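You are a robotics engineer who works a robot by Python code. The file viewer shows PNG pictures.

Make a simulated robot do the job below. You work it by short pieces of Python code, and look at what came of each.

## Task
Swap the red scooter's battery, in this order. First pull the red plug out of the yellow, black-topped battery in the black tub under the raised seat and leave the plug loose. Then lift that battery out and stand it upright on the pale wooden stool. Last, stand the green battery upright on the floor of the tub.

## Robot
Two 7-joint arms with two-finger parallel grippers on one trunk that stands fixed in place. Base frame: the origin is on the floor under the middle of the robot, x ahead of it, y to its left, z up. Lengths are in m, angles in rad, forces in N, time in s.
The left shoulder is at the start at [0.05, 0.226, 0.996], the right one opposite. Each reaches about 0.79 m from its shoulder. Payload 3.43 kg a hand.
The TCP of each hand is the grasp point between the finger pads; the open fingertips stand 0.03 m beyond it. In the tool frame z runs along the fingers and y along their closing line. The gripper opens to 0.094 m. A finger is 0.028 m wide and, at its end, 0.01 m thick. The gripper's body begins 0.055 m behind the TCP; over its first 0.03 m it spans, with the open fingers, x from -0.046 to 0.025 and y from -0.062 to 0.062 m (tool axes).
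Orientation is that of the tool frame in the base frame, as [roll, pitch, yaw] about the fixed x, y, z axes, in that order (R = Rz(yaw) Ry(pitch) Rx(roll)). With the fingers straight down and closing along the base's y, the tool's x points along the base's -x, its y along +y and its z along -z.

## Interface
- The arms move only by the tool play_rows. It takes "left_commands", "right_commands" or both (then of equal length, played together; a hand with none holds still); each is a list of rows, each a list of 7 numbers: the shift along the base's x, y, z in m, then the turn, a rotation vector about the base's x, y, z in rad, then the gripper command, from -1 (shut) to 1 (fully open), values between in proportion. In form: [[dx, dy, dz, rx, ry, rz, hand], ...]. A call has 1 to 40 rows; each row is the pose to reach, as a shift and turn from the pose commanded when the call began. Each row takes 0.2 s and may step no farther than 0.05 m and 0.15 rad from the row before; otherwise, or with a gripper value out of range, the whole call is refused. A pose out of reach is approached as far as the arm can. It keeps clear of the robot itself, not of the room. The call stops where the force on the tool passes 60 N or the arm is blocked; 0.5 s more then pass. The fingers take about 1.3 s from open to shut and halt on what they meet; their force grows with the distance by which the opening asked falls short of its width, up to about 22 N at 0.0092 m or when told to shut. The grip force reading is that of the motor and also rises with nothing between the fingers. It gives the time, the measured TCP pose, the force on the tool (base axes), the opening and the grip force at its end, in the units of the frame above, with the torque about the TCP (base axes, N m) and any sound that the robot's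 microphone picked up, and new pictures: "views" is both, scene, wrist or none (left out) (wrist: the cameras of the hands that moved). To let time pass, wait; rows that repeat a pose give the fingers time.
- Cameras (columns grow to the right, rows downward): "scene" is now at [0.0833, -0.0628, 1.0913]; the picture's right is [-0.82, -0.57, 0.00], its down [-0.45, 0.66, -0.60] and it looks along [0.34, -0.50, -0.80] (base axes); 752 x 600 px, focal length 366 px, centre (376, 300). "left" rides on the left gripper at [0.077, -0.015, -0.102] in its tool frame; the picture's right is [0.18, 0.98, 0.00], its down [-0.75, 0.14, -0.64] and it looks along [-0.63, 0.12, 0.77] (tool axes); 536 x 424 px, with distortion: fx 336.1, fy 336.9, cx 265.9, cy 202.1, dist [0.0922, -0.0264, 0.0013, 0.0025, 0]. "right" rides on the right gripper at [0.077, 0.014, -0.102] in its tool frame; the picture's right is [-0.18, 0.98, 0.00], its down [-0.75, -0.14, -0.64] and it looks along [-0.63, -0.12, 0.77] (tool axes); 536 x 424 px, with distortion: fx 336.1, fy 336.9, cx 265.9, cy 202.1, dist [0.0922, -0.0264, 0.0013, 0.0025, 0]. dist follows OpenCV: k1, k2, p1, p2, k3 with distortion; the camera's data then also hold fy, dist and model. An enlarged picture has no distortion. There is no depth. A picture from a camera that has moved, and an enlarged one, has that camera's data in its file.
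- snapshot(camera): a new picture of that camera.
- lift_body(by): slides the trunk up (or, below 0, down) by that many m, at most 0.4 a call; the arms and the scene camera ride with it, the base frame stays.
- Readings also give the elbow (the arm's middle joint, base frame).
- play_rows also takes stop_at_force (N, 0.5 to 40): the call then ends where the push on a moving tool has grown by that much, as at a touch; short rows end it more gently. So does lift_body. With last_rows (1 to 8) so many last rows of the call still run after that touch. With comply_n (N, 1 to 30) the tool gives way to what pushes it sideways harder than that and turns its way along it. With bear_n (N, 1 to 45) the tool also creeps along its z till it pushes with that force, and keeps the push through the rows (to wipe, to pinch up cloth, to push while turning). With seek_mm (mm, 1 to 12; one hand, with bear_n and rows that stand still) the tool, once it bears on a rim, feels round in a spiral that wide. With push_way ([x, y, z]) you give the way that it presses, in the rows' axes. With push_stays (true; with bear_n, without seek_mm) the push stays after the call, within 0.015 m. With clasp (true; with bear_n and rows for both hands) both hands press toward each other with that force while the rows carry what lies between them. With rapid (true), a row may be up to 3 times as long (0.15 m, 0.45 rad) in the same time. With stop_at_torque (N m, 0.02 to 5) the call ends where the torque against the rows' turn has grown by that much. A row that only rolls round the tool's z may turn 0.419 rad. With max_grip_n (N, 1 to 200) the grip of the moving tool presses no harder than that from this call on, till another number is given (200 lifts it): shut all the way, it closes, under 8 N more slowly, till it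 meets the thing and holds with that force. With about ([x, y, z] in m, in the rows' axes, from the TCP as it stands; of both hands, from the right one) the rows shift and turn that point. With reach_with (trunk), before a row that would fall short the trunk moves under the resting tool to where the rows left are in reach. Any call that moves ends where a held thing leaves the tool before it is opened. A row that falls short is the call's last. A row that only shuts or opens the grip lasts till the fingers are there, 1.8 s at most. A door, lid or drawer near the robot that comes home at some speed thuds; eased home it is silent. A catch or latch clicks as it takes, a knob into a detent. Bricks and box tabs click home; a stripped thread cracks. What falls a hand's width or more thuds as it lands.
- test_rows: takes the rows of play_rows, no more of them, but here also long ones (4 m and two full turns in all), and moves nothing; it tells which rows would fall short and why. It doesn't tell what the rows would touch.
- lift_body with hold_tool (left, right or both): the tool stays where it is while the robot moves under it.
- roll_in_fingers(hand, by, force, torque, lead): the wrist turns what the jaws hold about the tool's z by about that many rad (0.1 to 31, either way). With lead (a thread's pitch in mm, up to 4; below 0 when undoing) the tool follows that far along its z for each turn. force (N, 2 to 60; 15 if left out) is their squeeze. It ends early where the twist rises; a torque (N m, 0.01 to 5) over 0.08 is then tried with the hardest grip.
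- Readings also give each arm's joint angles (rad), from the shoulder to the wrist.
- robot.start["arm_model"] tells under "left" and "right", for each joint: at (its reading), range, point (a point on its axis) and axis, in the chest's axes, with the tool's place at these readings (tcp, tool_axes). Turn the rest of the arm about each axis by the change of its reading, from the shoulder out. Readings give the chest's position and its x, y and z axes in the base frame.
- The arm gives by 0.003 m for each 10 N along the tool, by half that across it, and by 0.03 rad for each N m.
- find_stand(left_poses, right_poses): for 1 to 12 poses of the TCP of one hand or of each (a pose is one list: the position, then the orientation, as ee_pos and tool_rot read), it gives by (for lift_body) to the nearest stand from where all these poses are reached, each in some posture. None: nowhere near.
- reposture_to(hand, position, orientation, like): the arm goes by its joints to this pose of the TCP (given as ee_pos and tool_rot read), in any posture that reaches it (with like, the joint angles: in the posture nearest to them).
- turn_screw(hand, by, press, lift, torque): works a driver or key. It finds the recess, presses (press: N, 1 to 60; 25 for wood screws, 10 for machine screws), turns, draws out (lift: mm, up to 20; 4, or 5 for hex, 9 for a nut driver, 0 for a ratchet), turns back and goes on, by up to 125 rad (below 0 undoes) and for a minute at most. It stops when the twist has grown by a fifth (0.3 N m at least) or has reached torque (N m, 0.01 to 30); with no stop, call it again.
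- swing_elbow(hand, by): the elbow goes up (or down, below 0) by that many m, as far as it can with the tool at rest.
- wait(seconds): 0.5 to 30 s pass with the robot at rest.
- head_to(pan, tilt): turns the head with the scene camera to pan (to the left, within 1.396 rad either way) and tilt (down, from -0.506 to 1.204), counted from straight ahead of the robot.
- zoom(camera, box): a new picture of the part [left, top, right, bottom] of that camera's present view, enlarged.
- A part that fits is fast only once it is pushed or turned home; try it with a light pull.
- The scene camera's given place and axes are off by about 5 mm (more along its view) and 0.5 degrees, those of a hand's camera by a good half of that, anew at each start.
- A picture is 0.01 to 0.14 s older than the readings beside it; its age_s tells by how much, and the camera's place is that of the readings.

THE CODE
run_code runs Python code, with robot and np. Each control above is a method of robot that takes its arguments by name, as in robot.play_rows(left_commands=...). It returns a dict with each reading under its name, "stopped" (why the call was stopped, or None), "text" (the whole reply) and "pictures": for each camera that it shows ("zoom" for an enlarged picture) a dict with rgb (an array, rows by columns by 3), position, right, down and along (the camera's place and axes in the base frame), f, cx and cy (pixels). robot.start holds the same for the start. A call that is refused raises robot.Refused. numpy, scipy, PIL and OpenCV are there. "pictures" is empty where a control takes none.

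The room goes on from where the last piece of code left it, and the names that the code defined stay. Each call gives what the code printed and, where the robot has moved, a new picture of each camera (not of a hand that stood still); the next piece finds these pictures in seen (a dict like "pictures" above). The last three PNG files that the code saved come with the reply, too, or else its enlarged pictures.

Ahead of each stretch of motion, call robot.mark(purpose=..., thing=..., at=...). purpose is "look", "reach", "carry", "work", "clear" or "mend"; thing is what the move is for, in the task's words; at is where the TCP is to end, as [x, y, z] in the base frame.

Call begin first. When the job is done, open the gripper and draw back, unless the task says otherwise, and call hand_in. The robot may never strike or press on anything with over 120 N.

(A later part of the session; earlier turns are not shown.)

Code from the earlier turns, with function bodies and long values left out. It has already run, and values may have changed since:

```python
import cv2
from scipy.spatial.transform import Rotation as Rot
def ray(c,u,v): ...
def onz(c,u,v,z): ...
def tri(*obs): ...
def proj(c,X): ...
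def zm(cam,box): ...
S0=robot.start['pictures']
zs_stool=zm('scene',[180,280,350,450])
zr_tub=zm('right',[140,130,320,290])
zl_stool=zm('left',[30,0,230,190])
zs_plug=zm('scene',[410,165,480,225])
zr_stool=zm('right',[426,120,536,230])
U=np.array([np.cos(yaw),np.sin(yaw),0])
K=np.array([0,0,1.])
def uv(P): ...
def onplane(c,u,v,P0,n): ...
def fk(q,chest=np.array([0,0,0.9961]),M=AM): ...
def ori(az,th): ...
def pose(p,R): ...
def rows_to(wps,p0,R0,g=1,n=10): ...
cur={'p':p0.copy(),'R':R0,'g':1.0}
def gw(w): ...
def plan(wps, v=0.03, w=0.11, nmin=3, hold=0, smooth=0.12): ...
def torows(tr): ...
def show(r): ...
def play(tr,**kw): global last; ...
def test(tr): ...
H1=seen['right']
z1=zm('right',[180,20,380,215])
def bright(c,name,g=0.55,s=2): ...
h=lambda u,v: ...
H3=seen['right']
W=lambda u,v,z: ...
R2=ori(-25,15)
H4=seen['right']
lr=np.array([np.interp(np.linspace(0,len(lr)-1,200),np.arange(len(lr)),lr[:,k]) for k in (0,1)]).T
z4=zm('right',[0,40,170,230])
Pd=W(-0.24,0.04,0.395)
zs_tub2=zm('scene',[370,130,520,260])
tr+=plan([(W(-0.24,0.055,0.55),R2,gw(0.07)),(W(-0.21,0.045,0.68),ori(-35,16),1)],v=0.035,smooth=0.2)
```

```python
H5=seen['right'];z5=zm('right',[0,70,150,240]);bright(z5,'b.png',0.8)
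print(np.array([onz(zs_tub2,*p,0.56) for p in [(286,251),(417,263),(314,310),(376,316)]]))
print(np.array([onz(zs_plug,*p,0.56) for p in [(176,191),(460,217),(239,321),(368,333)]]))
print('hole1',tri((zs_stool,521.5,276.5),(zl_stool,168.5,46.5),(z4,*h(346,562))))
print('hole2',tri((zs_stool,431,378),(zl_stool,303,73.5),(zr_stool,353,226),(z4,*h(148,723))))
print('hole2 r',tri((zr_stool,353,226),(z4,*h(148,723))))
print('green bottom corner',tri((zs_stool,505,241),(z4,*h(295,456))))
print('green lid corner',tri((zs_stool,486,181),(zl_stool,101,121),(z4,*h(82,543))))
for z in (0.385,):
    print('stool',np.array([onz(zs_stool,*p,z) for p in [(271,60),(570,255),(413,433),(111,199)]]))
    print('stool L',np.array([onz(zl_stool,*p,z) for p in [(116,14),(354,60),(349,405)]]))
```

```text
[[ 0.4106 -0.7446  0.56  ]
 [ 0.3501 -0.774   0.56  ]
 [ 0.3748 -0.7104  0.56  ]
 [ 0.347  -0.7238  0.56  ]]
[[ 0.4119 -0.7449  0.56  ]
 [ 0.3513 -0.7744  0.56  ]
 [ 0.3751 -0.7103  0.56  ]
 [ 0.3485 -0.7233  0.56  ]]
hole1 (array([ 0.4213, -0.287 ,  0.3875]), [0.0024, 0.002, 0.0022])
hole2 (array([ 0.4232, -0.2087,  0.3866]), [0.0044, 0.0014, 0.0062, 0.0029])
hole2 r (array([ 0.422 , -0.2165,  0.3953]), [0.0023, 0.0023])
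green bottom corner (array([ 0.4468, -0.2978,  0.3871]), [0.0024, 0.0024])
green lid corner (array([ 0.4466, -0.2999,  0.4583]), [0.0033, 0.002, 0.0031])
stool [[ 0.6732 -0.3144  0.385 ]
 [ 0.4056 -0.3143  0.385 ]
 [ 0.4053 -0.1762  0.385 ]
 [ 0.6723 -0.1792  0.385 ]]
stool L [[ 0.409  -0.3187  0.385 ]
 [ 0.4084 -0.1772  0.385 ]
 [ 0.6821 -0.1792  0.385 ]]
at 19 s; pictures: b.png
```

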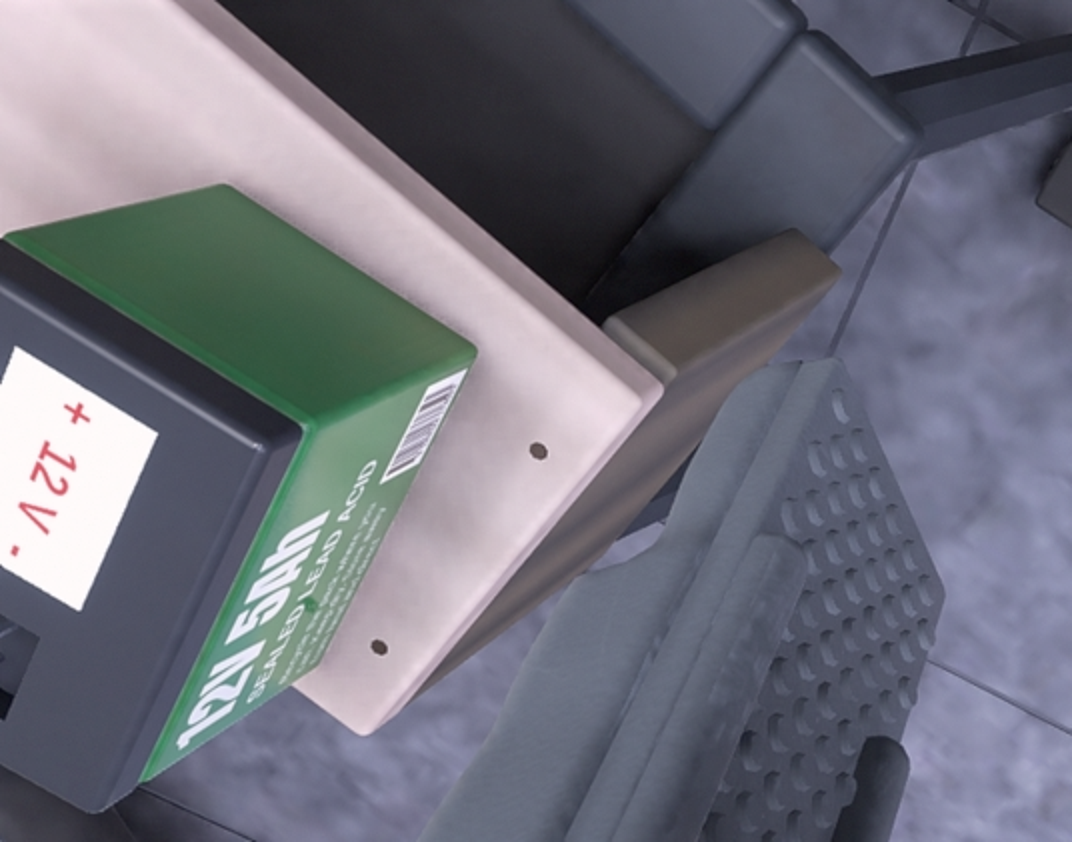

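```python
for n,o in [('hole1',[(z5,*h(538,451)),(zs_stool,521.5,276.5),(zl_stool,168.5,46.5)]),('lab1',[(z5,*h(158,434)),(zs_stool,441,169),(zl_stool,119,166)]),('lab2',[(z5,*h(81,611)),(zs_stool,390,236),(zl_stool,209,170)]),('lab3',[(z5,*h(15,346)),(zs_stool,398,149),(zl_stool,134,218)])]: print(n,tri(*o))
YB=np.array([0.365,-0.723,0]);RY=ori(-65.2,19)
PY=YB-0.002*U+0.546*K
tr=plan([(W(-0.03,0.0,0.70),ori(-62,19),1),(YB-0.002*U+0.64*K,RY,1),(PY,RY,1)],v=0.028,smooth=0.1)
print(uv([t[0] for t in tr]))
if test(tr):
    robot.mark(purpose='reach',thing='yellow battery',at=list(map(float,PY)))
    r=play(tr)
```

```text
hole1 (array([ 0.4223, -0.2873,  0.3867]), [0.0035, 0.0028, 0.0023])
lab1 (array([ 0.465 , -0.2869,  0.4725]), [0.0031, 0.0037, 0.0025])
lab2 (array([ 0.4576, -0.2378,  0.4729]), [0.0029, 0.0033, 0.0016])
lab3 (array([ 0.4949, -0.2831,  0.4733]), [0.0032, 0.0043, 0.0028])
[[-0.2065  0.0441  0.6804]
 [-0.1961  0.0415  0.6815]
 [-0.1786  0.0372  0.6835]
 [-0.1542  0.0311  0.6862]
 [-0.1264  0.0241  0.6893]
 [-0.0985  0.0171  0.6924]
 [-0.0706  0.0101  0.6955]
 [-0.0447  0.0039  0.6948]
 [-0.0249  0.0001  0.6828]
 [-0.0117 -0.0015  0.6594]
 [-0.0044 -0.002   0.6322]
 [-0.0019 -0.0022  0.6038]
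 [-0.0019 -0.0022  0.5785]
 [-0.0019 -0.0022  0.5605]
 [-0.0019 -0.0022  0.5496]
 [-0.0019 -0.0022  0.546 ]]
16 rows: every row is in reach
clock: 22.3
right_ee_pos: [0.3633, -0.7212, 0.5473]
right_tool_rot: [-3.141, -0.328, -1.137]
right_contact_force: [0.3, 0.2, 0.0]
right_wrist_torque: [0.0, -0.01, -0.01]
right_opening: 0.0933
right_grasp_force: 0.1
right_joint angles: [0.475, 0.93, -0.264, 0.475, 0.892, -0.904, -2.686]
right_elbow: [0.1519, -0.4655, 0.8389]
right joints allow a turn about the tool's z of: [5.934, -0.349]
trunk travel left (down, up): [-0.023, 0.243]
chest position: [0.0002, -0.0, 0.9968]
aim [ 0.3642 -0.7212  0.546 ] rot err [0.0035 0.001  0.0011]
at 22 s; pictures: scene, right
```

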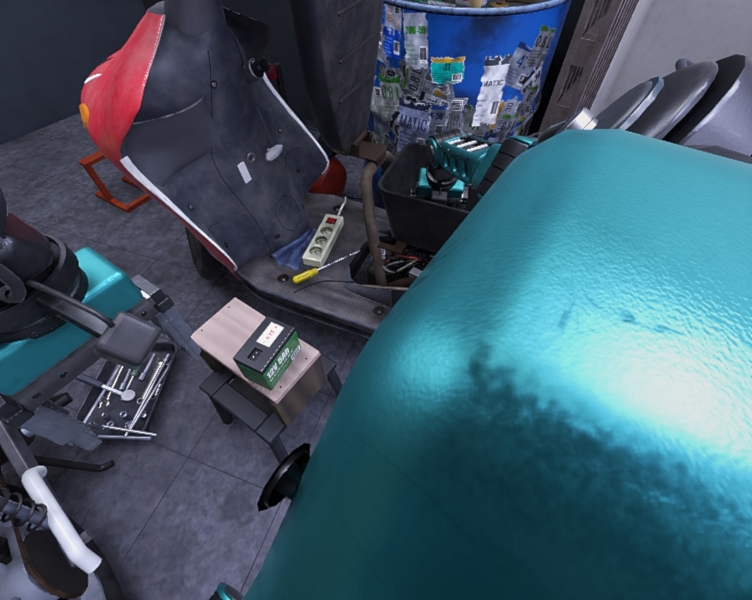

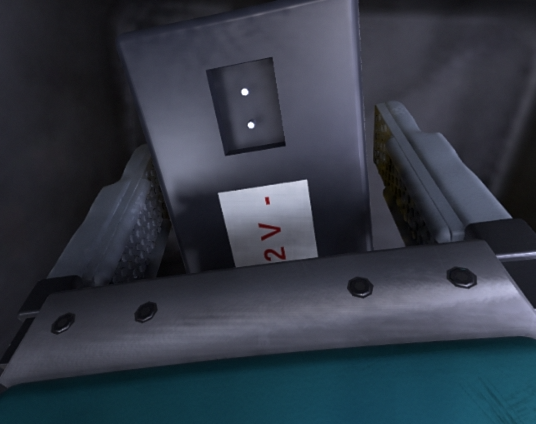

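```python
H6=seen['right']
for z in (0.555,0.558,0.561):
    a,b=onz(H6,218,193,z),onz(H6,307,180,z);print(z,np.linalg.norm(a-b),(onz(H6,206,70,z)+onz(H6,286,146,z))/2)
r=play([(PY,RY,-1),(PY,RY,-1)],views='wrist');H7=r['pictures']['right']
if 0.064<r['right_opening']<0.074:
    robot.mark(purpose='carry',thing='yellow battery',at=[0.605,-0.247,0.46])
    r=play(plan([(PY+0.175*K,RY,-1)],v=0.02))
```

```text
0.555 0.03163089507605426 [ 0.3763 -0.7493  0.555 ]
0.558 0.030776775497042833 [ 0.376  -0.7497  0.558 ]
0.561 0.029922655918031508 [ 0.3758 -0.7501  0.561 ]
clock: 23.5
right_ee_pos: [0.363, -0.7215, 0.5474]
right_tool_rot: [-3.14, -0.329, -1.137]
right_contact_force: [0.5, -0.7, 0.2]
right_mean force: [-0.04, 0.12, 0.17]
right_wrist_torque: [-0.07, 0.22, -0.13]
right_opening: 0.0748
right_grasp_force: 22.2
right_joint angles: [0.473, 0.93, -0.264, 0.476, 0.894, -0.904, -2.686]
right_elbow: [0.1519, -0.4655, 0.8389]
right joints allow a turn about the tool's z of: [5.934, -0.349]
trunk travel left (down, up): [-0.023, 0.243]
chest position: [0.0001, -0.0, 0.9968]
aim [ 0.3642 -0.7212  0.546 ] rot err [ 0.003  -0.0003  0.0015]
at 24 s; pictures: scene, right
```

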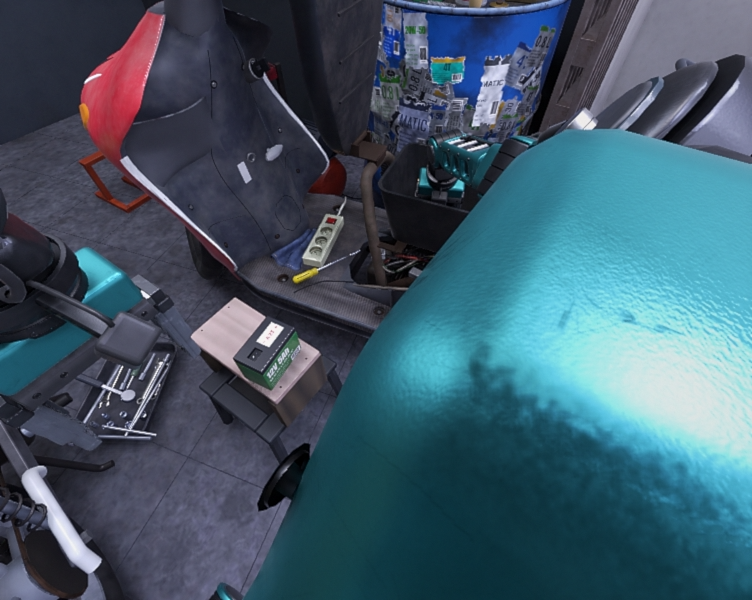

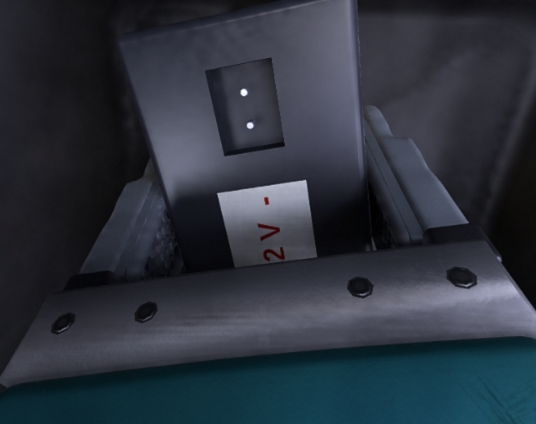

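```python
za=zm('right',[70,130,230,300]);zb=zm('right',[320,90,500,270]);zc=zm('scene',[400,150,490,225])
bright(za,'a.png',0.5);bright(zb,'b.png',0.5);bright(zc,'c.png',0.6,1)
print(robot.snapshot(camera='right')['text'])
```

```text
taken
at 24 s; pictures: a.png, b.png, c.png
```

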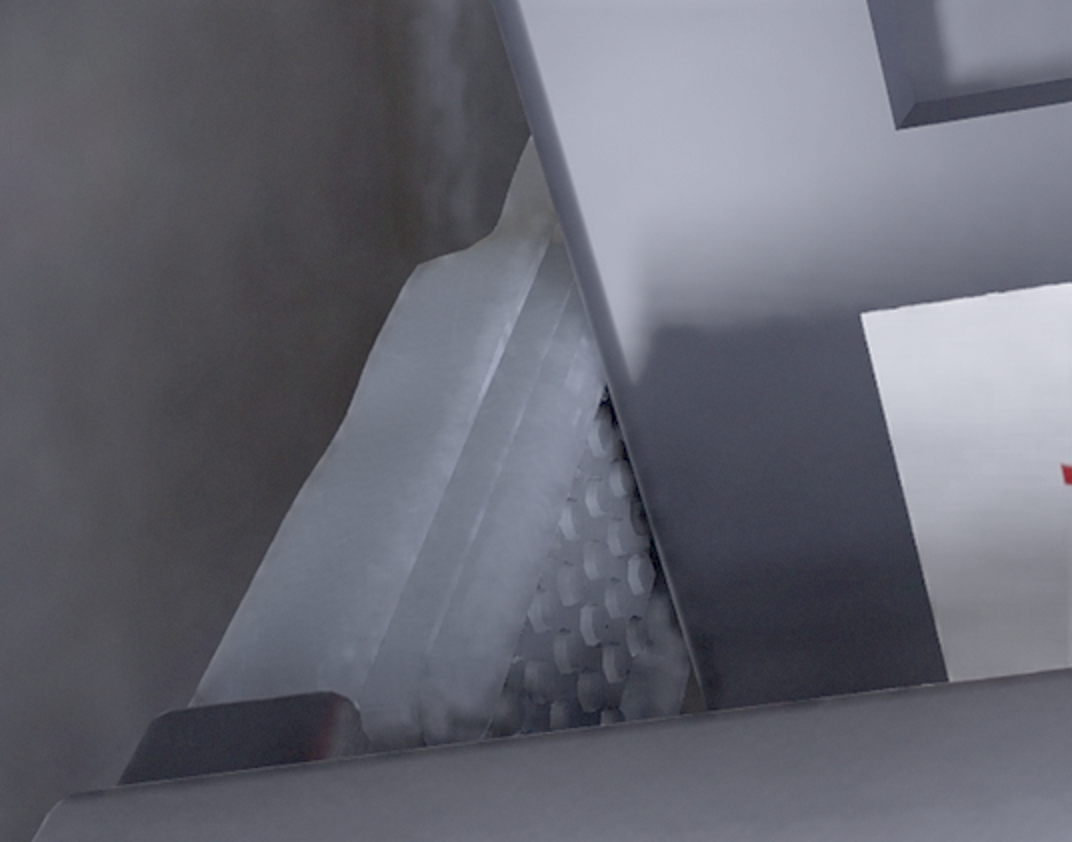

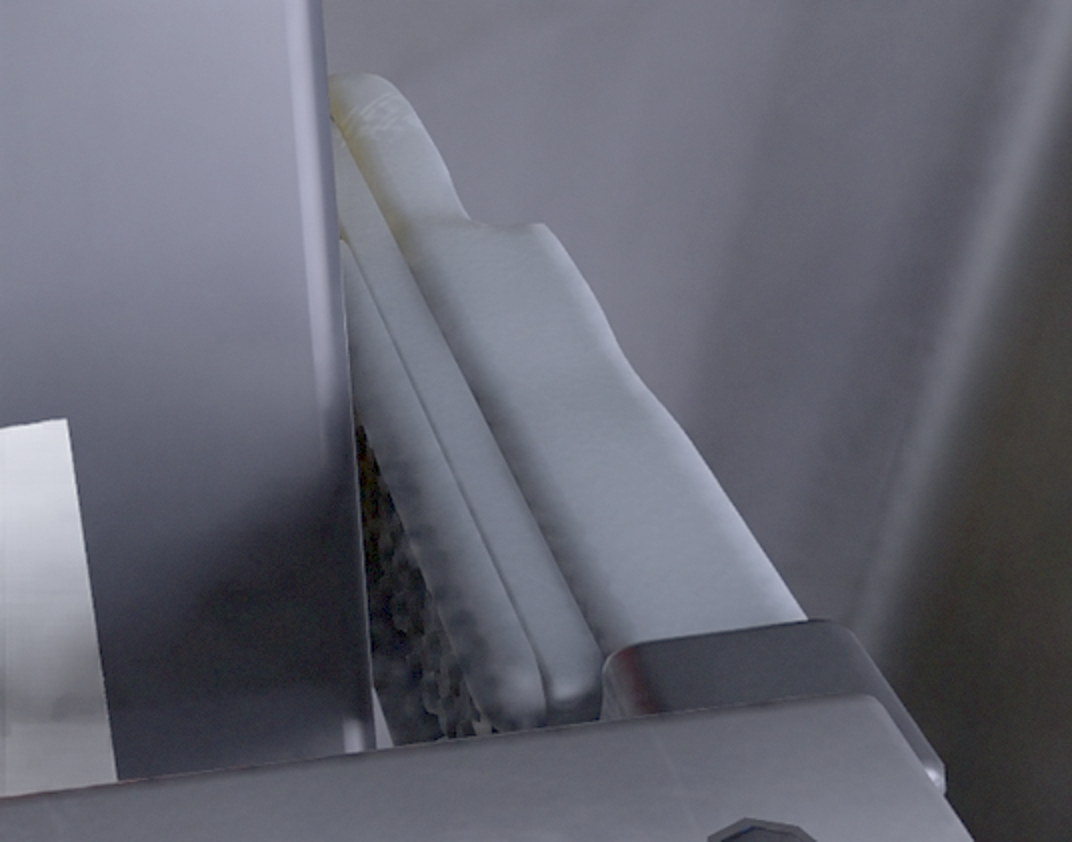

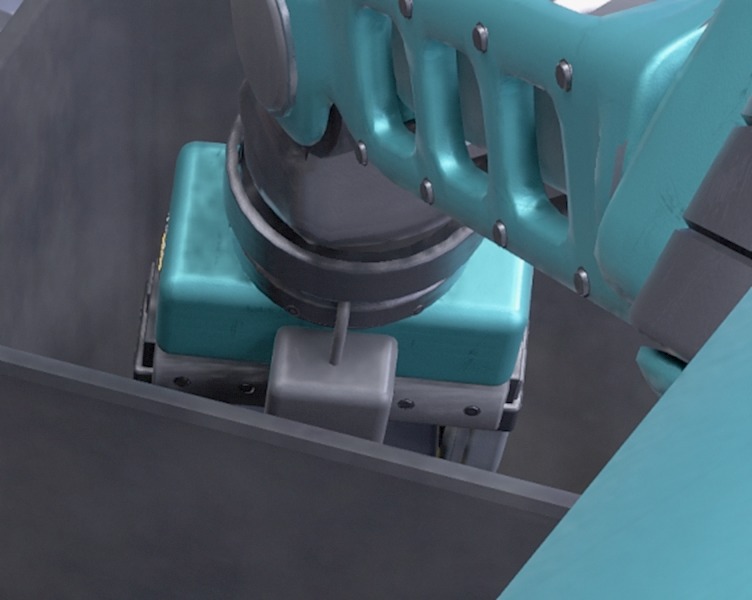

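```python
robot.mark(purpose='carry',thing='yellow battery',at=[0.605,-0.247,0.46])
r=play(plan([(PY+0.025*K,RY,-1)],v=0.01),views='wrist');H8=r['pictures']['right']
def pins(c,box=(225,70,275,140)):
    g=c['rgb'].astype(float).min(2)[box[1]:box[3],box[0]:box[2]]
    n,l,st,ce=cv2.connectedComponentsWithStats((g>200).astype(np.uint8));return ce[1:]+box[:2]
print(pins(H7),pins(H8))
if not r['stopped'] and r['right_contact_force'][2]<-5 and len(pins(H8))==2 and np.abs(pins(H7)-pins(H8)).max()<8:
    r=play(plan([(PY+0.175*K,RY,-1)],v=0.022))
```

```text
clock: 25.4
right_ee_pos: [0.3646, -0.7196, 0.5719]
right_tool_rot: [-3.139, -0.327, -1.136]
right_contact_force: [0.3, 0.3, -15.6]
right_wrist_torque: [0.07, 0.04, -0.03]
right_opening: 0.0748
right_grasp_force: 21.8
right_joint angles: [0.372, 1.004, -0.236, 0.663, 0.915, -0.99, -2.59]
right_elbow: [0.129, -0.4787, 0.85]
right joints allow a turn about the tool's z of: [6.109, -0.349]
trunk travel left (down, up): [-0.023, 0.243]
chest position: [-0.0003, -0.0024, 0.9965]
aim [ 0.3642 -0.7212  0.571 ] rot err [ 0.0052 -0.0003  0.0028]
[[243.4828  92.1034]
 [249.7826 125.087 ]] [[243.5     92.2143]
 [249.9091 125.0909]]
clock: 28.3
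right_ee_pos: [0.3633, -0.7199, 0.7219]
right_tool_rot: [-3.139, -0.327, -1.136]
right_contact_force: [0.3, -0.6, -16.0]
right_wrist_torque: [0.02, 0.05, 0.02]
right_opening: 0.0748
right_grasp_force: 21.9
right_joint angles: [0.152, 1.314, -0.073, 1.086, 1.094, -1.274, -2.419]
right_elbow: [0.0839, -0.5204, 0.9232]
right joints allow a turn about the tool's z of: [6.283, -0.524]
trunk travel left (down, up): [-0.023, 0.243]
chest position: [-0.0003, -0.0024, 0.9965]
aim [ 0.3642 -0.7212  0.721 ] rot err [ 0.0052 -0.0003  0.0028]
at 28 s; pictures: scene, right
```

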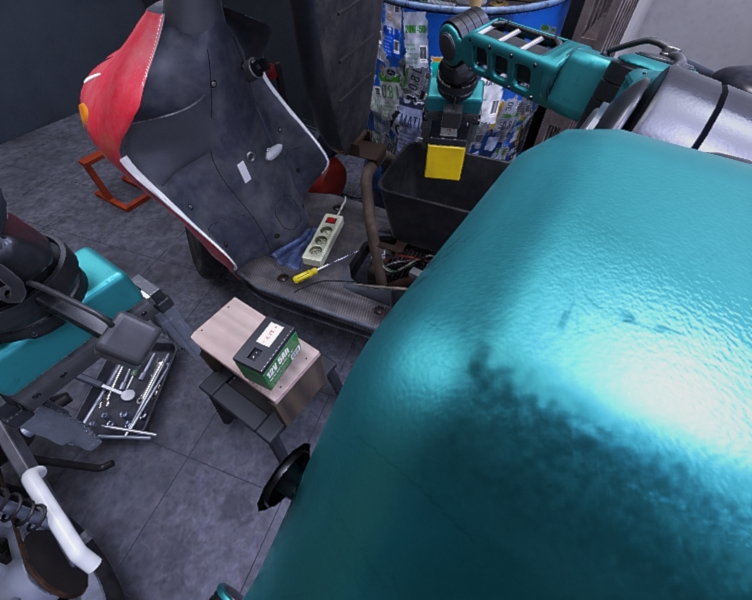

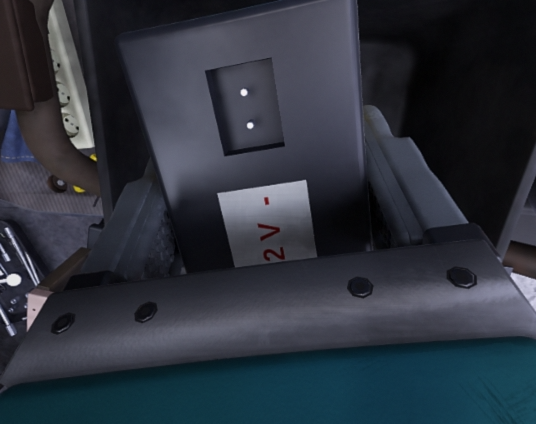

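```python
print('green label by right cam',np.array([onz(z5,*h(*p),0.4725) for p in [(158,434),(81,611),(15,346)]]))
A=np.array([onz(z1,*h(*p),0.558) for p in [(255,143),(693,58),(768,745),(391,799)]]);Lb=np.array([onz(z1,*h(*p),0.558) for p in [(432,449),(612,417),(654,705),(484,731)]])
print('label offset',uv(Lb.mean(0))-uv(A.mean(0)))
RS=ori(3,19)
for x in (0.59,0.6,0.605):
    tr=plan([(np.array([0.375,-0.56,0.72]),ori(-45,19),-1),(np.array([0.57,-0.30,0.63]),ori(-5,19),-1),(np.array([x,-0.247,0.56]),RS,-1),(np.array([x,-0.247,0.455+0.023]),RS,-1)],v=0.028,smooth=0.1)
    test(tr);print(x,np.linalg.norm(np.array([x,-0.247,0.459])-0.19*RS.as_matrix()[:,2]-[0.05,-0.2256,0.973]))
zy=zm('scene',[400,110,500,200]);bright(zy,'c.png',0.8,1)
```

```text
green label by right cam [[ 0.4683 -0.2857  0.4725]
 [ 0.4608 -0.2358  0.4725]
 [ 0.4988 -0.2811  0.4725]]
label offset [-0.0205  0.0002  0.    ]
30 rows: every row is in reach
0.59 0.5840366453619682
31 rows: every row is in reach
0.6 0.5922527666648074
31 rows: every row is in reach
0.605 0.5963812604956226
at 28 s; pictures: scene, c.png
```

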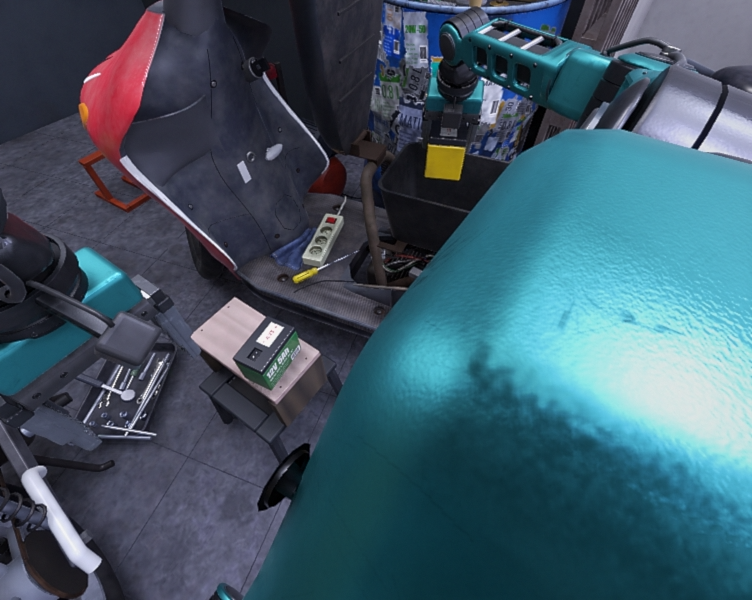

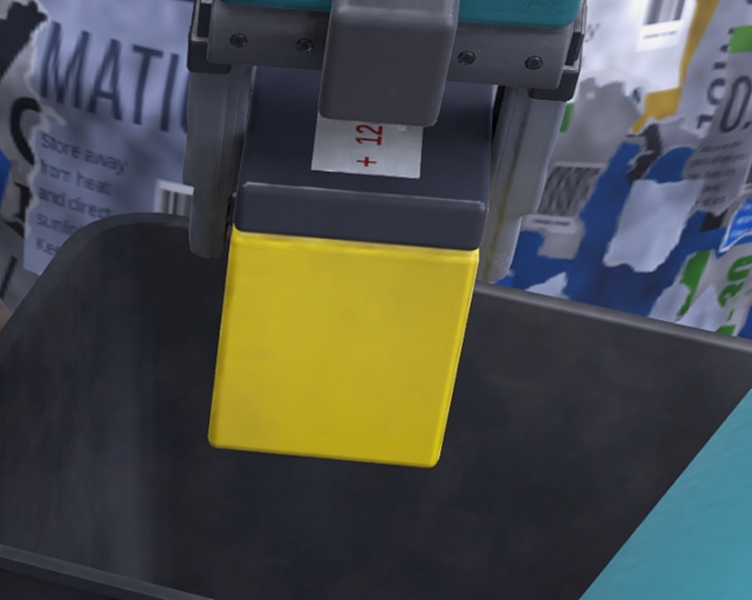

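```python
PS=np.array([0.601,-0.247,0.51])
tr=plan([(np.array([0.375,-0.56,0.72]),ori(-45,19),-1),(np.array([0.575,-0.30,0.63]),ori(-5,19),-1),(PS+0.06*K,RS,-1),(PS,RS,-1)],v=0.028,smooth=0.1)
if test(tr):
    robot.mark(purpose='carry',thing='yellow battery',at=[0.601,-0.247,0.459])
    r=play(tr)
    if not r['stopped']:
        zc0=r['chest position'][2]
        r=robot.lift_body(by=-0.023);show(r)
        cur['p']=cur['p']+(r['chest position'][2]-zc0)*K
        zs6=zm('scene',[160,250,340,420]);bright(zs6,'c.png',0.9,1)
```

```text
29 rows: every row is in reach
clock: 35.1
right_ee_pos: [0.6004, -0.2465, 0.5097]
right_tool_rot: [-3.134, -0.332, 0.051]
right_contact_force: [-0.1, 0.7, -15.2]
right_wrist_torque: [0.03, 0.05, 0.01]
right_opening: 0.0748
right_grasp_force: 21.6
right_joint angles: [0.77, 0.288, -0.777, 0.696, 0.661, -0.935, -2.939]
right_elbow: [0.2681, -0.2987, 0.7943]
right joints allow a turn about the tool's z of: [6.283, -0.175]
trunk travel left (down, up): [-0.023, 0.243]
chest position: [0.0003, -0.0009, 0.9968]
aim [ 0.601 -0.247  0.51 ] rot err [ 0.0072 -0.      0.0011]
clock: 36.7
right_ee_pos: [0.5995, -0.2462, 0.489]
right_tool_rot: [3.141, -0.33, 0.05]
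right_contact_force: [-0.5, 0.3, -14.9]
right_wrist_torque: [-0.02, 0.05, -0.02]
right_opening: 0.0748
right_grasp_force: 22.3
right_joint angles: [0.764, 0.278, -0.749, 0.689, 0.632, -0.941, -2.946]
right_elbow: [0.2659, -0.2949, 0.7717]
trunk travel left (down, up): [0.0, 0.266]
chest position: [0.0007, -0.0005, 0.9747]
at 37 s; pictures: scene, right, left, c.png
```

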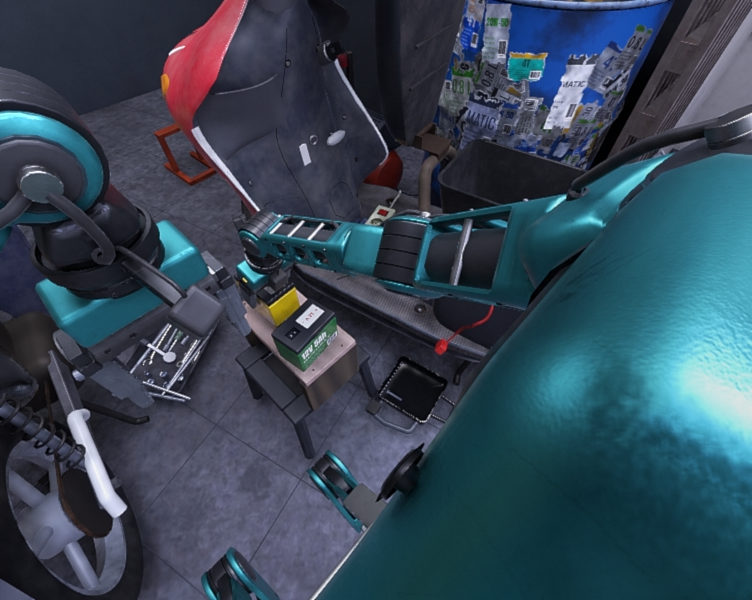

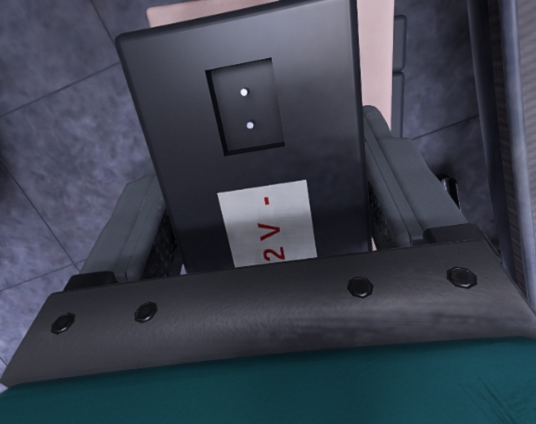

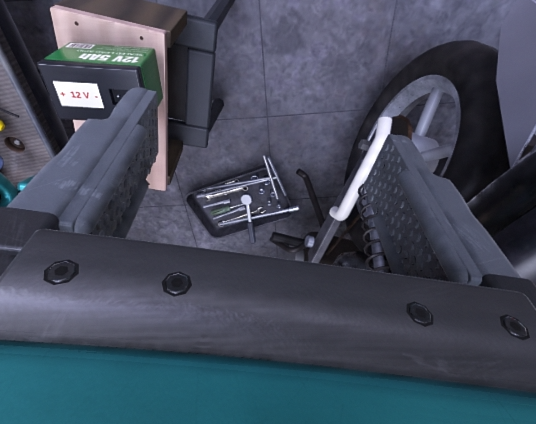

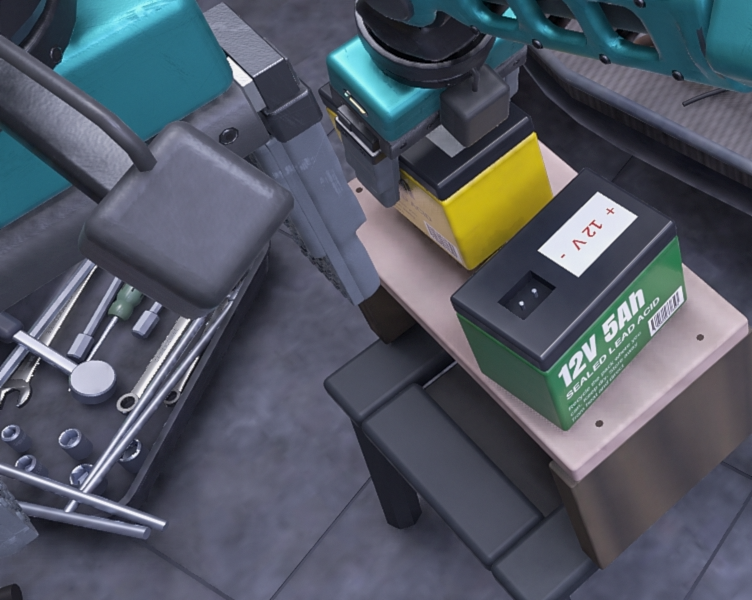

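```python
H9=seen['right'];print(np.array([onz(H9,*p,0.386) for p in [(147,9),(393,10),(391,110)]]))
P=cur['p'].copy();P[2]=0.452
tr=plan([(P,RS,-1)],v=0.005)
if test(tr):
    r=play(tr,stop_at_force=9)
    zs6=zm('scene',[220,260,370,400]);bright(zs6,'c.png',0.9,1)
```

```text
[[ 0.6793 -0.1804  0.386 ]
 [ 0.6601 -0.319   0.386 ]
 [ 0.6065 -0.3195  0.386 ]]
9 rows: every row is in reach
clock: 39.4
right_ee_pos: [0.5984, -0.2447, 0.46]
right_tool_rot: [3.141, -0.33, 0.052]
right_contact_force: [-0.6, -0.8, -14.2]
right_wrist_torque: [-0.02, 0.05, 0.0]
right_opening: 0.0748
right_grasp_force: 22.0
right_joint angles: [0.86, 0.188, -0.983, 0.367, 0.88, -0.735, -3.03]
right_elbow: [0.2845, -0.2642, 0.7938]
right joints allow a turn about the tool's z of: [6.109, 0.0]
trunk travel left (down, up): [-0.005, 0.262]
chest position: [0.0015, 0.0002, 0.9816]
stopped in row 9 (right hand): the force on the tool changed by as much as was asked; the commanded pose now lies on the row's line, as far along as the tool got
aim [ 0.5984 -0.2447  0.46  ] rot err [0. 0. 0.]
at 39 s; pictures: scene, right, c.png
```

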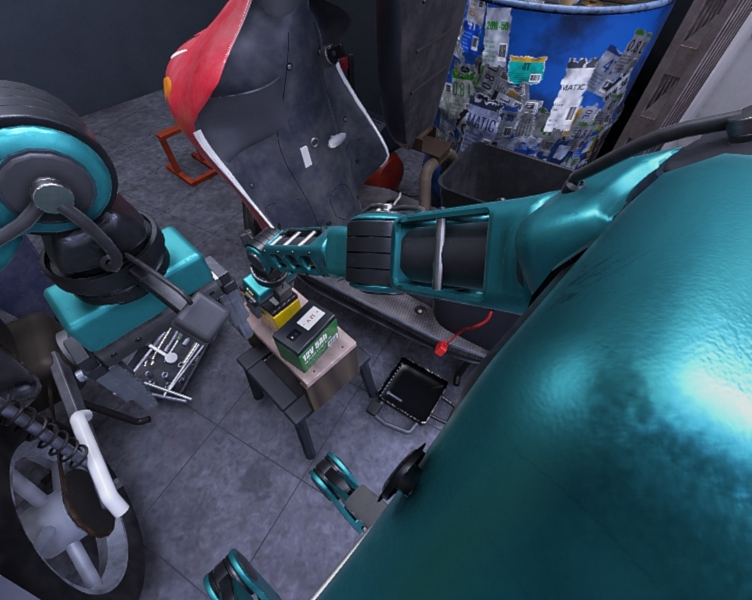

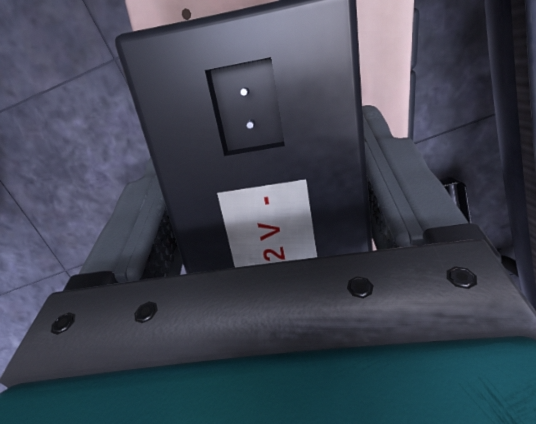

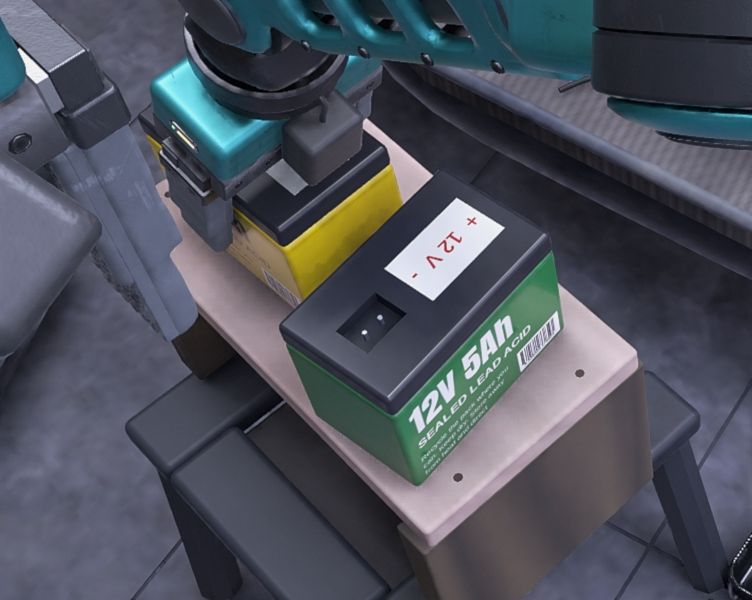

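```python
P=cur['p']-0.003*K
r=play(plan([(P,cur['R'],-1)],nmin=2))
```

```text
clock: 40.3
right_ee_pos: [0.6, -0.2444, 0.4592]
right_tool_rot: [-3.141, -0.337, 0.052]
right_contact_force: [1.0, 1.9, -7.9]
right_wrist_torque: [0.02, -0.01, -0.02]
right_opening: 0.0748
right_grasp_force: 22.0
right_joint angles: [0.948, 0.234, -1.496, 0.4, 1.309, -0.654, -2.943]
right_elbow: [0.2937, -0.277, 0.8048]
right joints allow a turn about the tool's z of: [5.934, 0.0]
trunk travel left (down, up): [-0.005, 0.262]
chest position: [0.0004, -0.0006, 0.978]
aim [ 0.5984 -0.2447  0.457 ] rot err [ 0.0015 -0.0069  0.0004]
at 40 s; pictures: scene
```

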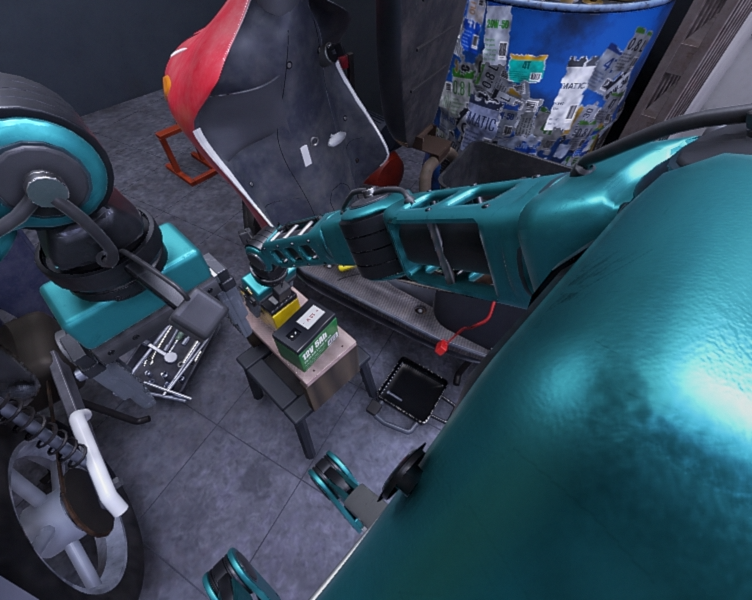

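```python
GB=np.array([0.4745,-0.240,0]);azg=-81.4;UG=np.array([np.cos(np.radians(azg)),np.sin(np.radians(azg)),0]);VG=np.cross(K,UG);RG=ori(azg,19)
robot.mark(purpose='clear',thing='yellow battery',at=[0.585,-0.245,0.535])
r=play([(cur['p'],cur['R'],1)])
if r['right_opening']>0.09:
    tr=plan([(np.array([0.588,-0.245,0.545]),cur['R'],1),(GB-0.002*UG+0.55*K,RG,1)],v=0.026,w=0.12,smooth=0.06)
    print(np.array([t[0] for t in tr])[:9],[round(float((t[1]*cur['R'].inv()).magnitude()),3) for t in tr[:9]])
    if test(tr):
        robot.mark(purpose='reach',thing='green battery',at=list(map(float,GB-0.002*UG+0.459*K)))
        r=play(tr)
        zg=zm('right',[60,50,400,290]);bright(zg,'c.png',0.7)
```

```text
clock: 42.4
right_ee_pos: [0.5996, -0.2457, 0.4597]
right_tool_rot: [-3.141, -0.337, 0.051]
right_contact_force: [-1.0, -0.3, 0.5]
right_mean force: [-0.17, -0.32, -2.67]
right_wrist_torque: [0.01, 0.01, 0.02]
right_opening: 0.0935
right_grasp_force: 0.0
right_joint angles: [0.946, 0.232, -1.485, 0.393, 1.306, -0.654, -2.95]
right_elbow: [0.2913, -0.2787, 0.8022]
right joints allow a turn about the tool's z of: [5.934, 0.0]
trunk travel left (down, up): [-0.005, 0.262]
chest position: [-0.0001, -0.0005, 0.9781]
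aim [ 0.5984 -0.2447  0.457 ] rot err [ 0.0015 -0.0069 -0.0006]
[[ 0.5981 -0.2447  0.4597]
 [ 0.5971 -0.2447  0.4678]
 [ 0.5955 -0.2448  0.4813]
 [ 0.5933 -0.2448  0.5002]
 [ 0.5904 -0.2449  0.5242]
 [ 0.5848 -0.2448  0.5416]
 [ 0.576  -0.2443  0.5455]
 [ 0.5663 -0.2437  0.546 ]
 [ 0.5566 -0.2431  0.5464]] [0.0, 0.0, 0.0, 0.0, 0.001, 0.047, 0.155, 0.281, 0.406]
20 rows: every row is in reach
clock: 47.2
right_ee_pos: [0.4773, -0.2405, 0.549]
right_tool_rot: [-3.14, -0.334, -1.421]
right_contact_force: [0.4, -0.1, -0.7]
right_wrist_torque: [0.01, -0.01, 0.02]
right_opening: 0.0935
right_grasp_force: 0.1
right_joint angles: [0.969, 0.571, -1.468, 1.368, 0.855, -1.477, -0.824]
right_elbow: [0.2703, -0.3703, 0.8271]
right joints allow a turn about the tool's z of: [4.712, -2.269]
trunk travel left (down, up): [-0.005, 0.262]
chest position: [-0.0001, -0.0005, 0.978]
aim [ 0.4742 -0.238   0.55  ] rot err [-0.0021 -0.0018  0.0002]
at 47 s; pictures: scene, right, c.png
```

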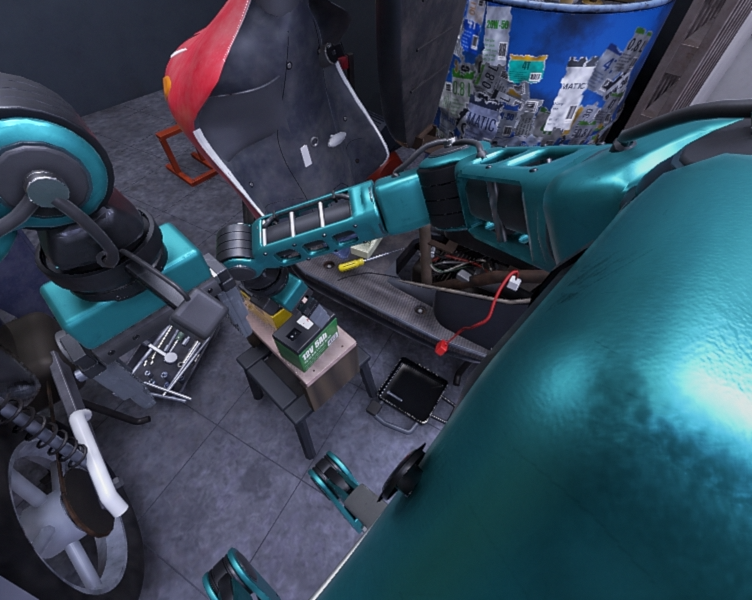

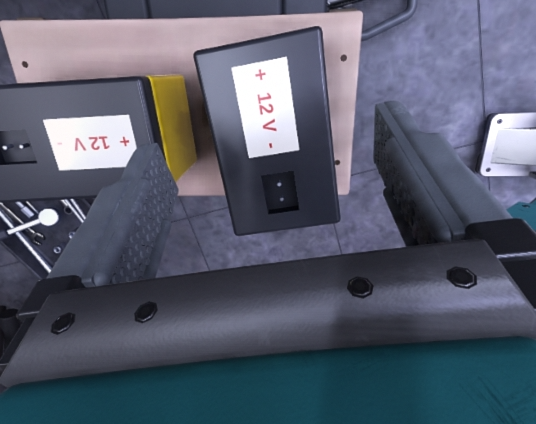

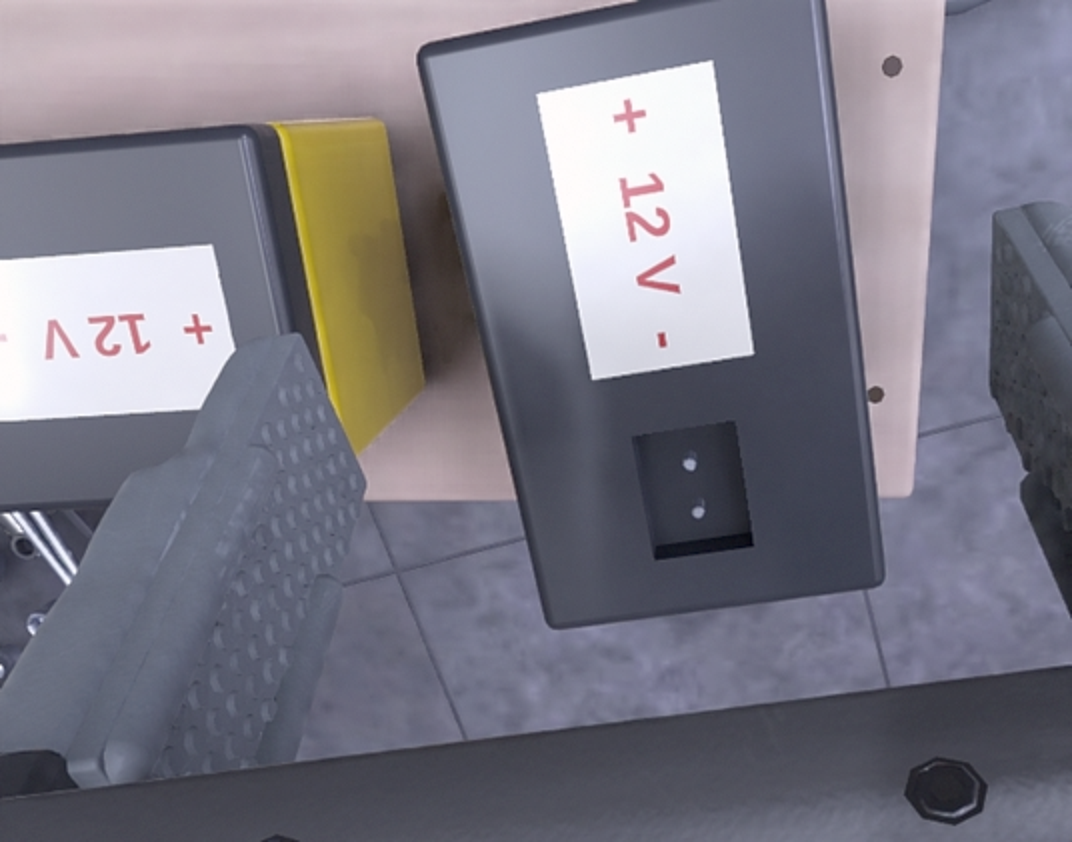

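```python
H10=seen['right']
for z in (0.468,0.471,0.474):
    A=np.array([onz(H10,*p,z) for p in [(193.5,51),(322,25.5),(341,222),(234.5,236)]])
    Lb=np.array([onz(zg,*h(*p),z) for p in [(537,94),(713,60),(754,354),(592,380)]])
    d=Lb[0]+Lb[1]-Lb[2]-Lb[3];d/=np.linalg.norm(d)
    Y=np.array([onz(zg,*h(*p),z) for p in [(249,126),(289,332)]])
    print(z,A.mean(0),Lb.mean(0)-0.0205*d,np.degrees(np.arctan2(d[1],d[0])),[np.linalg.norm(Lb[i]-Lb[(i+1)%4]).round(4) for i in range(4)],'yellow edge',(Y-A.mean(0))@VG,(Y-A.mean(0))@UG)
# finger's outer face, tool y
Rm=Rot.from_euler('xyz',last['right_tool_rot']).as_matrix();P=np.array(last['right_ee_pos'])
for p in [(301,334),(234,349),(132,474),(20,682)]:
    print(Rm.T@(onplane(zg,*h(*p),P+0.012*Rm[:,0],Rm[:,0])-P))
```

```text
0.468 [ 0.4752 -0.24    0.468 ] [ 0.4756 -0.2395  0.468 ] -81.68005155408014 [np.float64(0.0312), np.float64(0.0518), np.float64(0.0313), np.float64(0.0518)] yellow edge [0.0683 0.072 ] [0.0499 0.0128]
0.471 [ 0.4751 -0.2406  0.471 ] [ 0.4754 -0.2398  0.471 ] -81.6800515540802 [np.float64(0.0307), np.float64(0.051), np.float64(0.0308), np.float64(0.051)] yellow edge [0.0673 0.0709] [0.0491 0.0126]
0.474 [ 0.475  -0.2412  0.474 ] [ 0.4752 -0.2401  0.474 ] -81.6800515540802 [np.float64(0.0302), np.float64(0.0503), np.float64(0.0303), np.float64(0.0503)] yellow edge [0.0663 0.0699] [0.0484 0.0124]
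[ 0.012  -0.042   0.0248]
[ 0.012  -0.0513  0.0238]
[ 0.012  -0.0557 -0.0027]
[ 0.012  -0.0544 -0.0347]
at 47 s; pictures: none, as the robot has not moved
```

```python
cur['p']=cur['p']+np.array([0.0026,-0.0023,-0.0005])
RG=ori(-81.7,19);PG=np.array([0.4757,-0.2392,0.459])
tr=plan([(PG,RG,1)],v=0.02)
if test(tr):
    r=play(tr)
    if not r['stopped'] and np.linalg.norm(r['right_contact_force'])<3:
        r=play([(PG,RG,-1),(PG,RG,-1)])
```

```text
6 rows: every row is in reach
clock: 48.9
right_ee_pos: [0.4764, -0.2371, 0.4569]
right_tool_rot: [-3.14, -0.334, -1.421]
right_contact_force: [0.2, -0.3, -0.6]
right_wrist_torque: [0.01, -0.01, -0.01]
right_opening: 0.0935
right_grasp_force: 0.0
right_joint angles: [0.848, 0.414, -1.496, 1.031, 0.785, -1.258, -0.88]
right_elbow: [0.2654, -0.3295, 0.7901]
right joints allow a turn about the tool's z of: [4.538, -2.269]
trunk travel left (down, up): [-0.005, 0.262]
chest position: [-0.0001, -0.0005, 0.978]
aim [ 0.4757 -0.2392  0.459 ] rot err [-0.0021 -0.0018  0.0055]
clock: 49.8
right_ee_pos: [0.4768, -0.237, 0.4569]
right_tool_rot: [3.141, -0.332, -1.426]
right_contact_force: [-0.2, -0.5, 0.3]
right_mean force: [0.29, 0.1, 0.14]
right_wrist_torque: [-0.01, 0.0, -0.02]
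right_opening: 0.0744
right_grasp_force: 21.6
right_joint angles: [0.848, 0.412, -1.494, 1.028, 0.785, -1.258, -0.878]
right_elbow: [0.2642, -0.3278, 0.7869]
right joints allow a turn about the tool's z of: [4.538, -2.269]
trunk travel left (down, up): [-0.005, 0.262]
chest position: [-0.0001, -0.0005, 0.978]
aim [ 0.4757 -0.2392  0.459 ] rot err [-0.0005  0.0005 -0.0003]
at 50 s; pictures: scene, right
```

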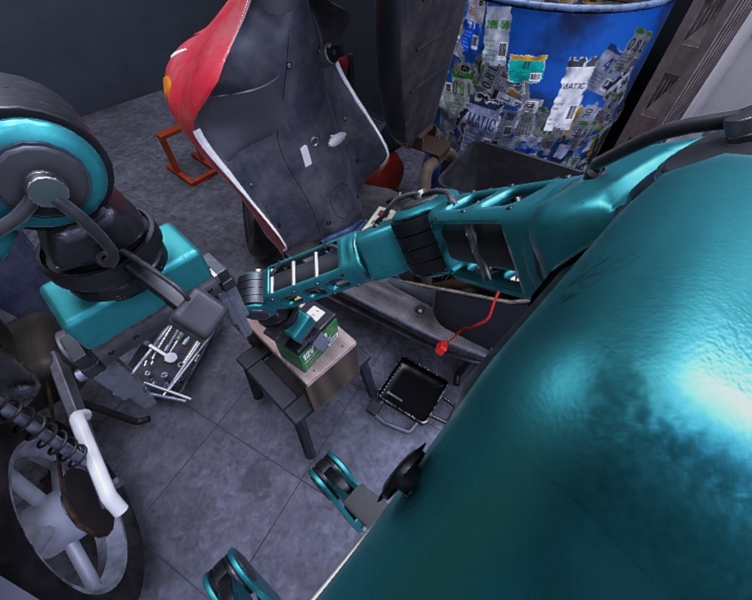

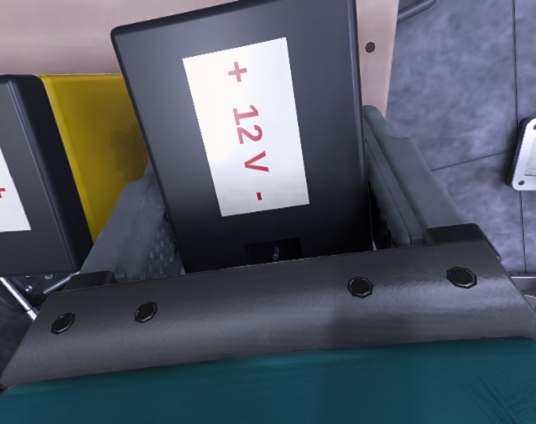

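```python
H11=seen['right']
azt=-78.;UT=np.array([np.cos(np.radians(azt)),np.sin(np.radians(azt)),0]);VT=np.cross(K,UT)
for n,c,ps in [('far',H1,[(220,29),(400,39)]),('near',H1,[(215,187),(375,198)]),('far',H3,[(200,65),(440,80)]),('near',H3,[(360,247),(420,250)])]:
    X=np.array([onz(c,*p,0.473) for p in ps])-np.array([0.3631,-0.7223,0]);print(n,X@UT,X@VT)
RT=ori(azt,19);PT=np.array([0.3631,-0.7223,0])-0.005*UT-0.008*VT
tr=plan([(PG+0.09*K,RG,-1),(np.array([0.385,-0.49,0.725]),RT,-1),(PT+0.725*K,RT,-1)],v=0.028,smooth=0.1)
print(np.array([t[0] for t in tr]))
if test(tr):
    robot.mark(purpose='carry',thing='green battery',at=list(map(float,PT+0.545*K)))
    r=play(tr)
    bright(zm('scene',[400,60,620,260]),'c.png',0.7,1)
```

```text
far [0.0713 0.0694] [ 0.0592 -0.0993]
near [-0.0773 -0.0771] [ 0.0644 -0.1036]
far [0.0673 0.0638] [ 0.0686 -0.112 ]
near [-0.0787 -0.0769] [-0.0753 -0.1268]
[[ 0.4757 -0.2392  0.461 ]
 [ 0.4757 -0.2392  0.4671]
 [ 0.4757 -0.2392  0.4773]
 [ 0.4757 -0.2392  0.4915]
 [ 0.4754 -0.2399  0.5094]
 [ 0.473  -0.2466  0.5279]
 [ 0.4695 -0.2564  0.5487]
 [ 0.4638 -0.272   0.5691]
 [ 0.4563 -0.2928  0.5866]
 [ 0.4479 -0.3159  0.6029]
 [ 0.4396 -0.3391  0.6191]
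 [ 0.4312 -0.3622  0.6353]
 [ 0.4229 -0.3853  0.6515]
 [ 0.4145 -0.4084  0.6678]
 [ 0.4061 -0.4315  0.684 ]
 [ 0.3981 -0.455   0.6992]
 [ 0.3909 -0.4798  0.711 ]
 [ 0.3847 -0.5059  0.7192]
 [ 0.3795 -0.5334  0.7238]
 [ 0.3753 -0.5622  0.725 ]
 [ 0.3714 -0.5913  0.725 ]
 [ 0.3675 -0.6204  0.725 ]
 [ 0.364  -0.6466  0.725 ]
 [ 0.361  -0.6687  0.725 ]
 [ 0.3586 -0.6869  0.725 ]
 [ 0.3567 -0.701   0.725 ]
 [ 0.3553 -0.711   0.725 ]
 [ 0.3545 -0.7171  0.725 ]
 [ 0.3542 -0.7191  0.725 ]]
29 rows: every row is in reach
clock: 56.6
right_ee_pos: [0.3548, -0.7191, 0.7243]
right_tool_rot: [3.138, -0.333, -1.366]
right_contact_force: [-0.8, -0.2, -15.4]
right_wrist_torque: [0.06, 0.06, -0.03]
right_opening: 0.0744
right_grasp_force: 22.1
right_joint angles: [1.021, 1.517, -1.237, 1.136, 1.339, -1.187, -2.08]
right_elbow: [0.0839, -0.5283, 0.9649]
right joints allow a turn about the tool's z of: [5.061, -0.873]
trunk travel left (down, up): [-0.005, 0.262]
chest position: [-0.0006, -0.0011, 0.9779]
aim [ 0.3542 -0.7191  0.725 ] rot err [-0.0021  0.003  -0.0058]
at 57 s; pictures: scene, right, c.png
```

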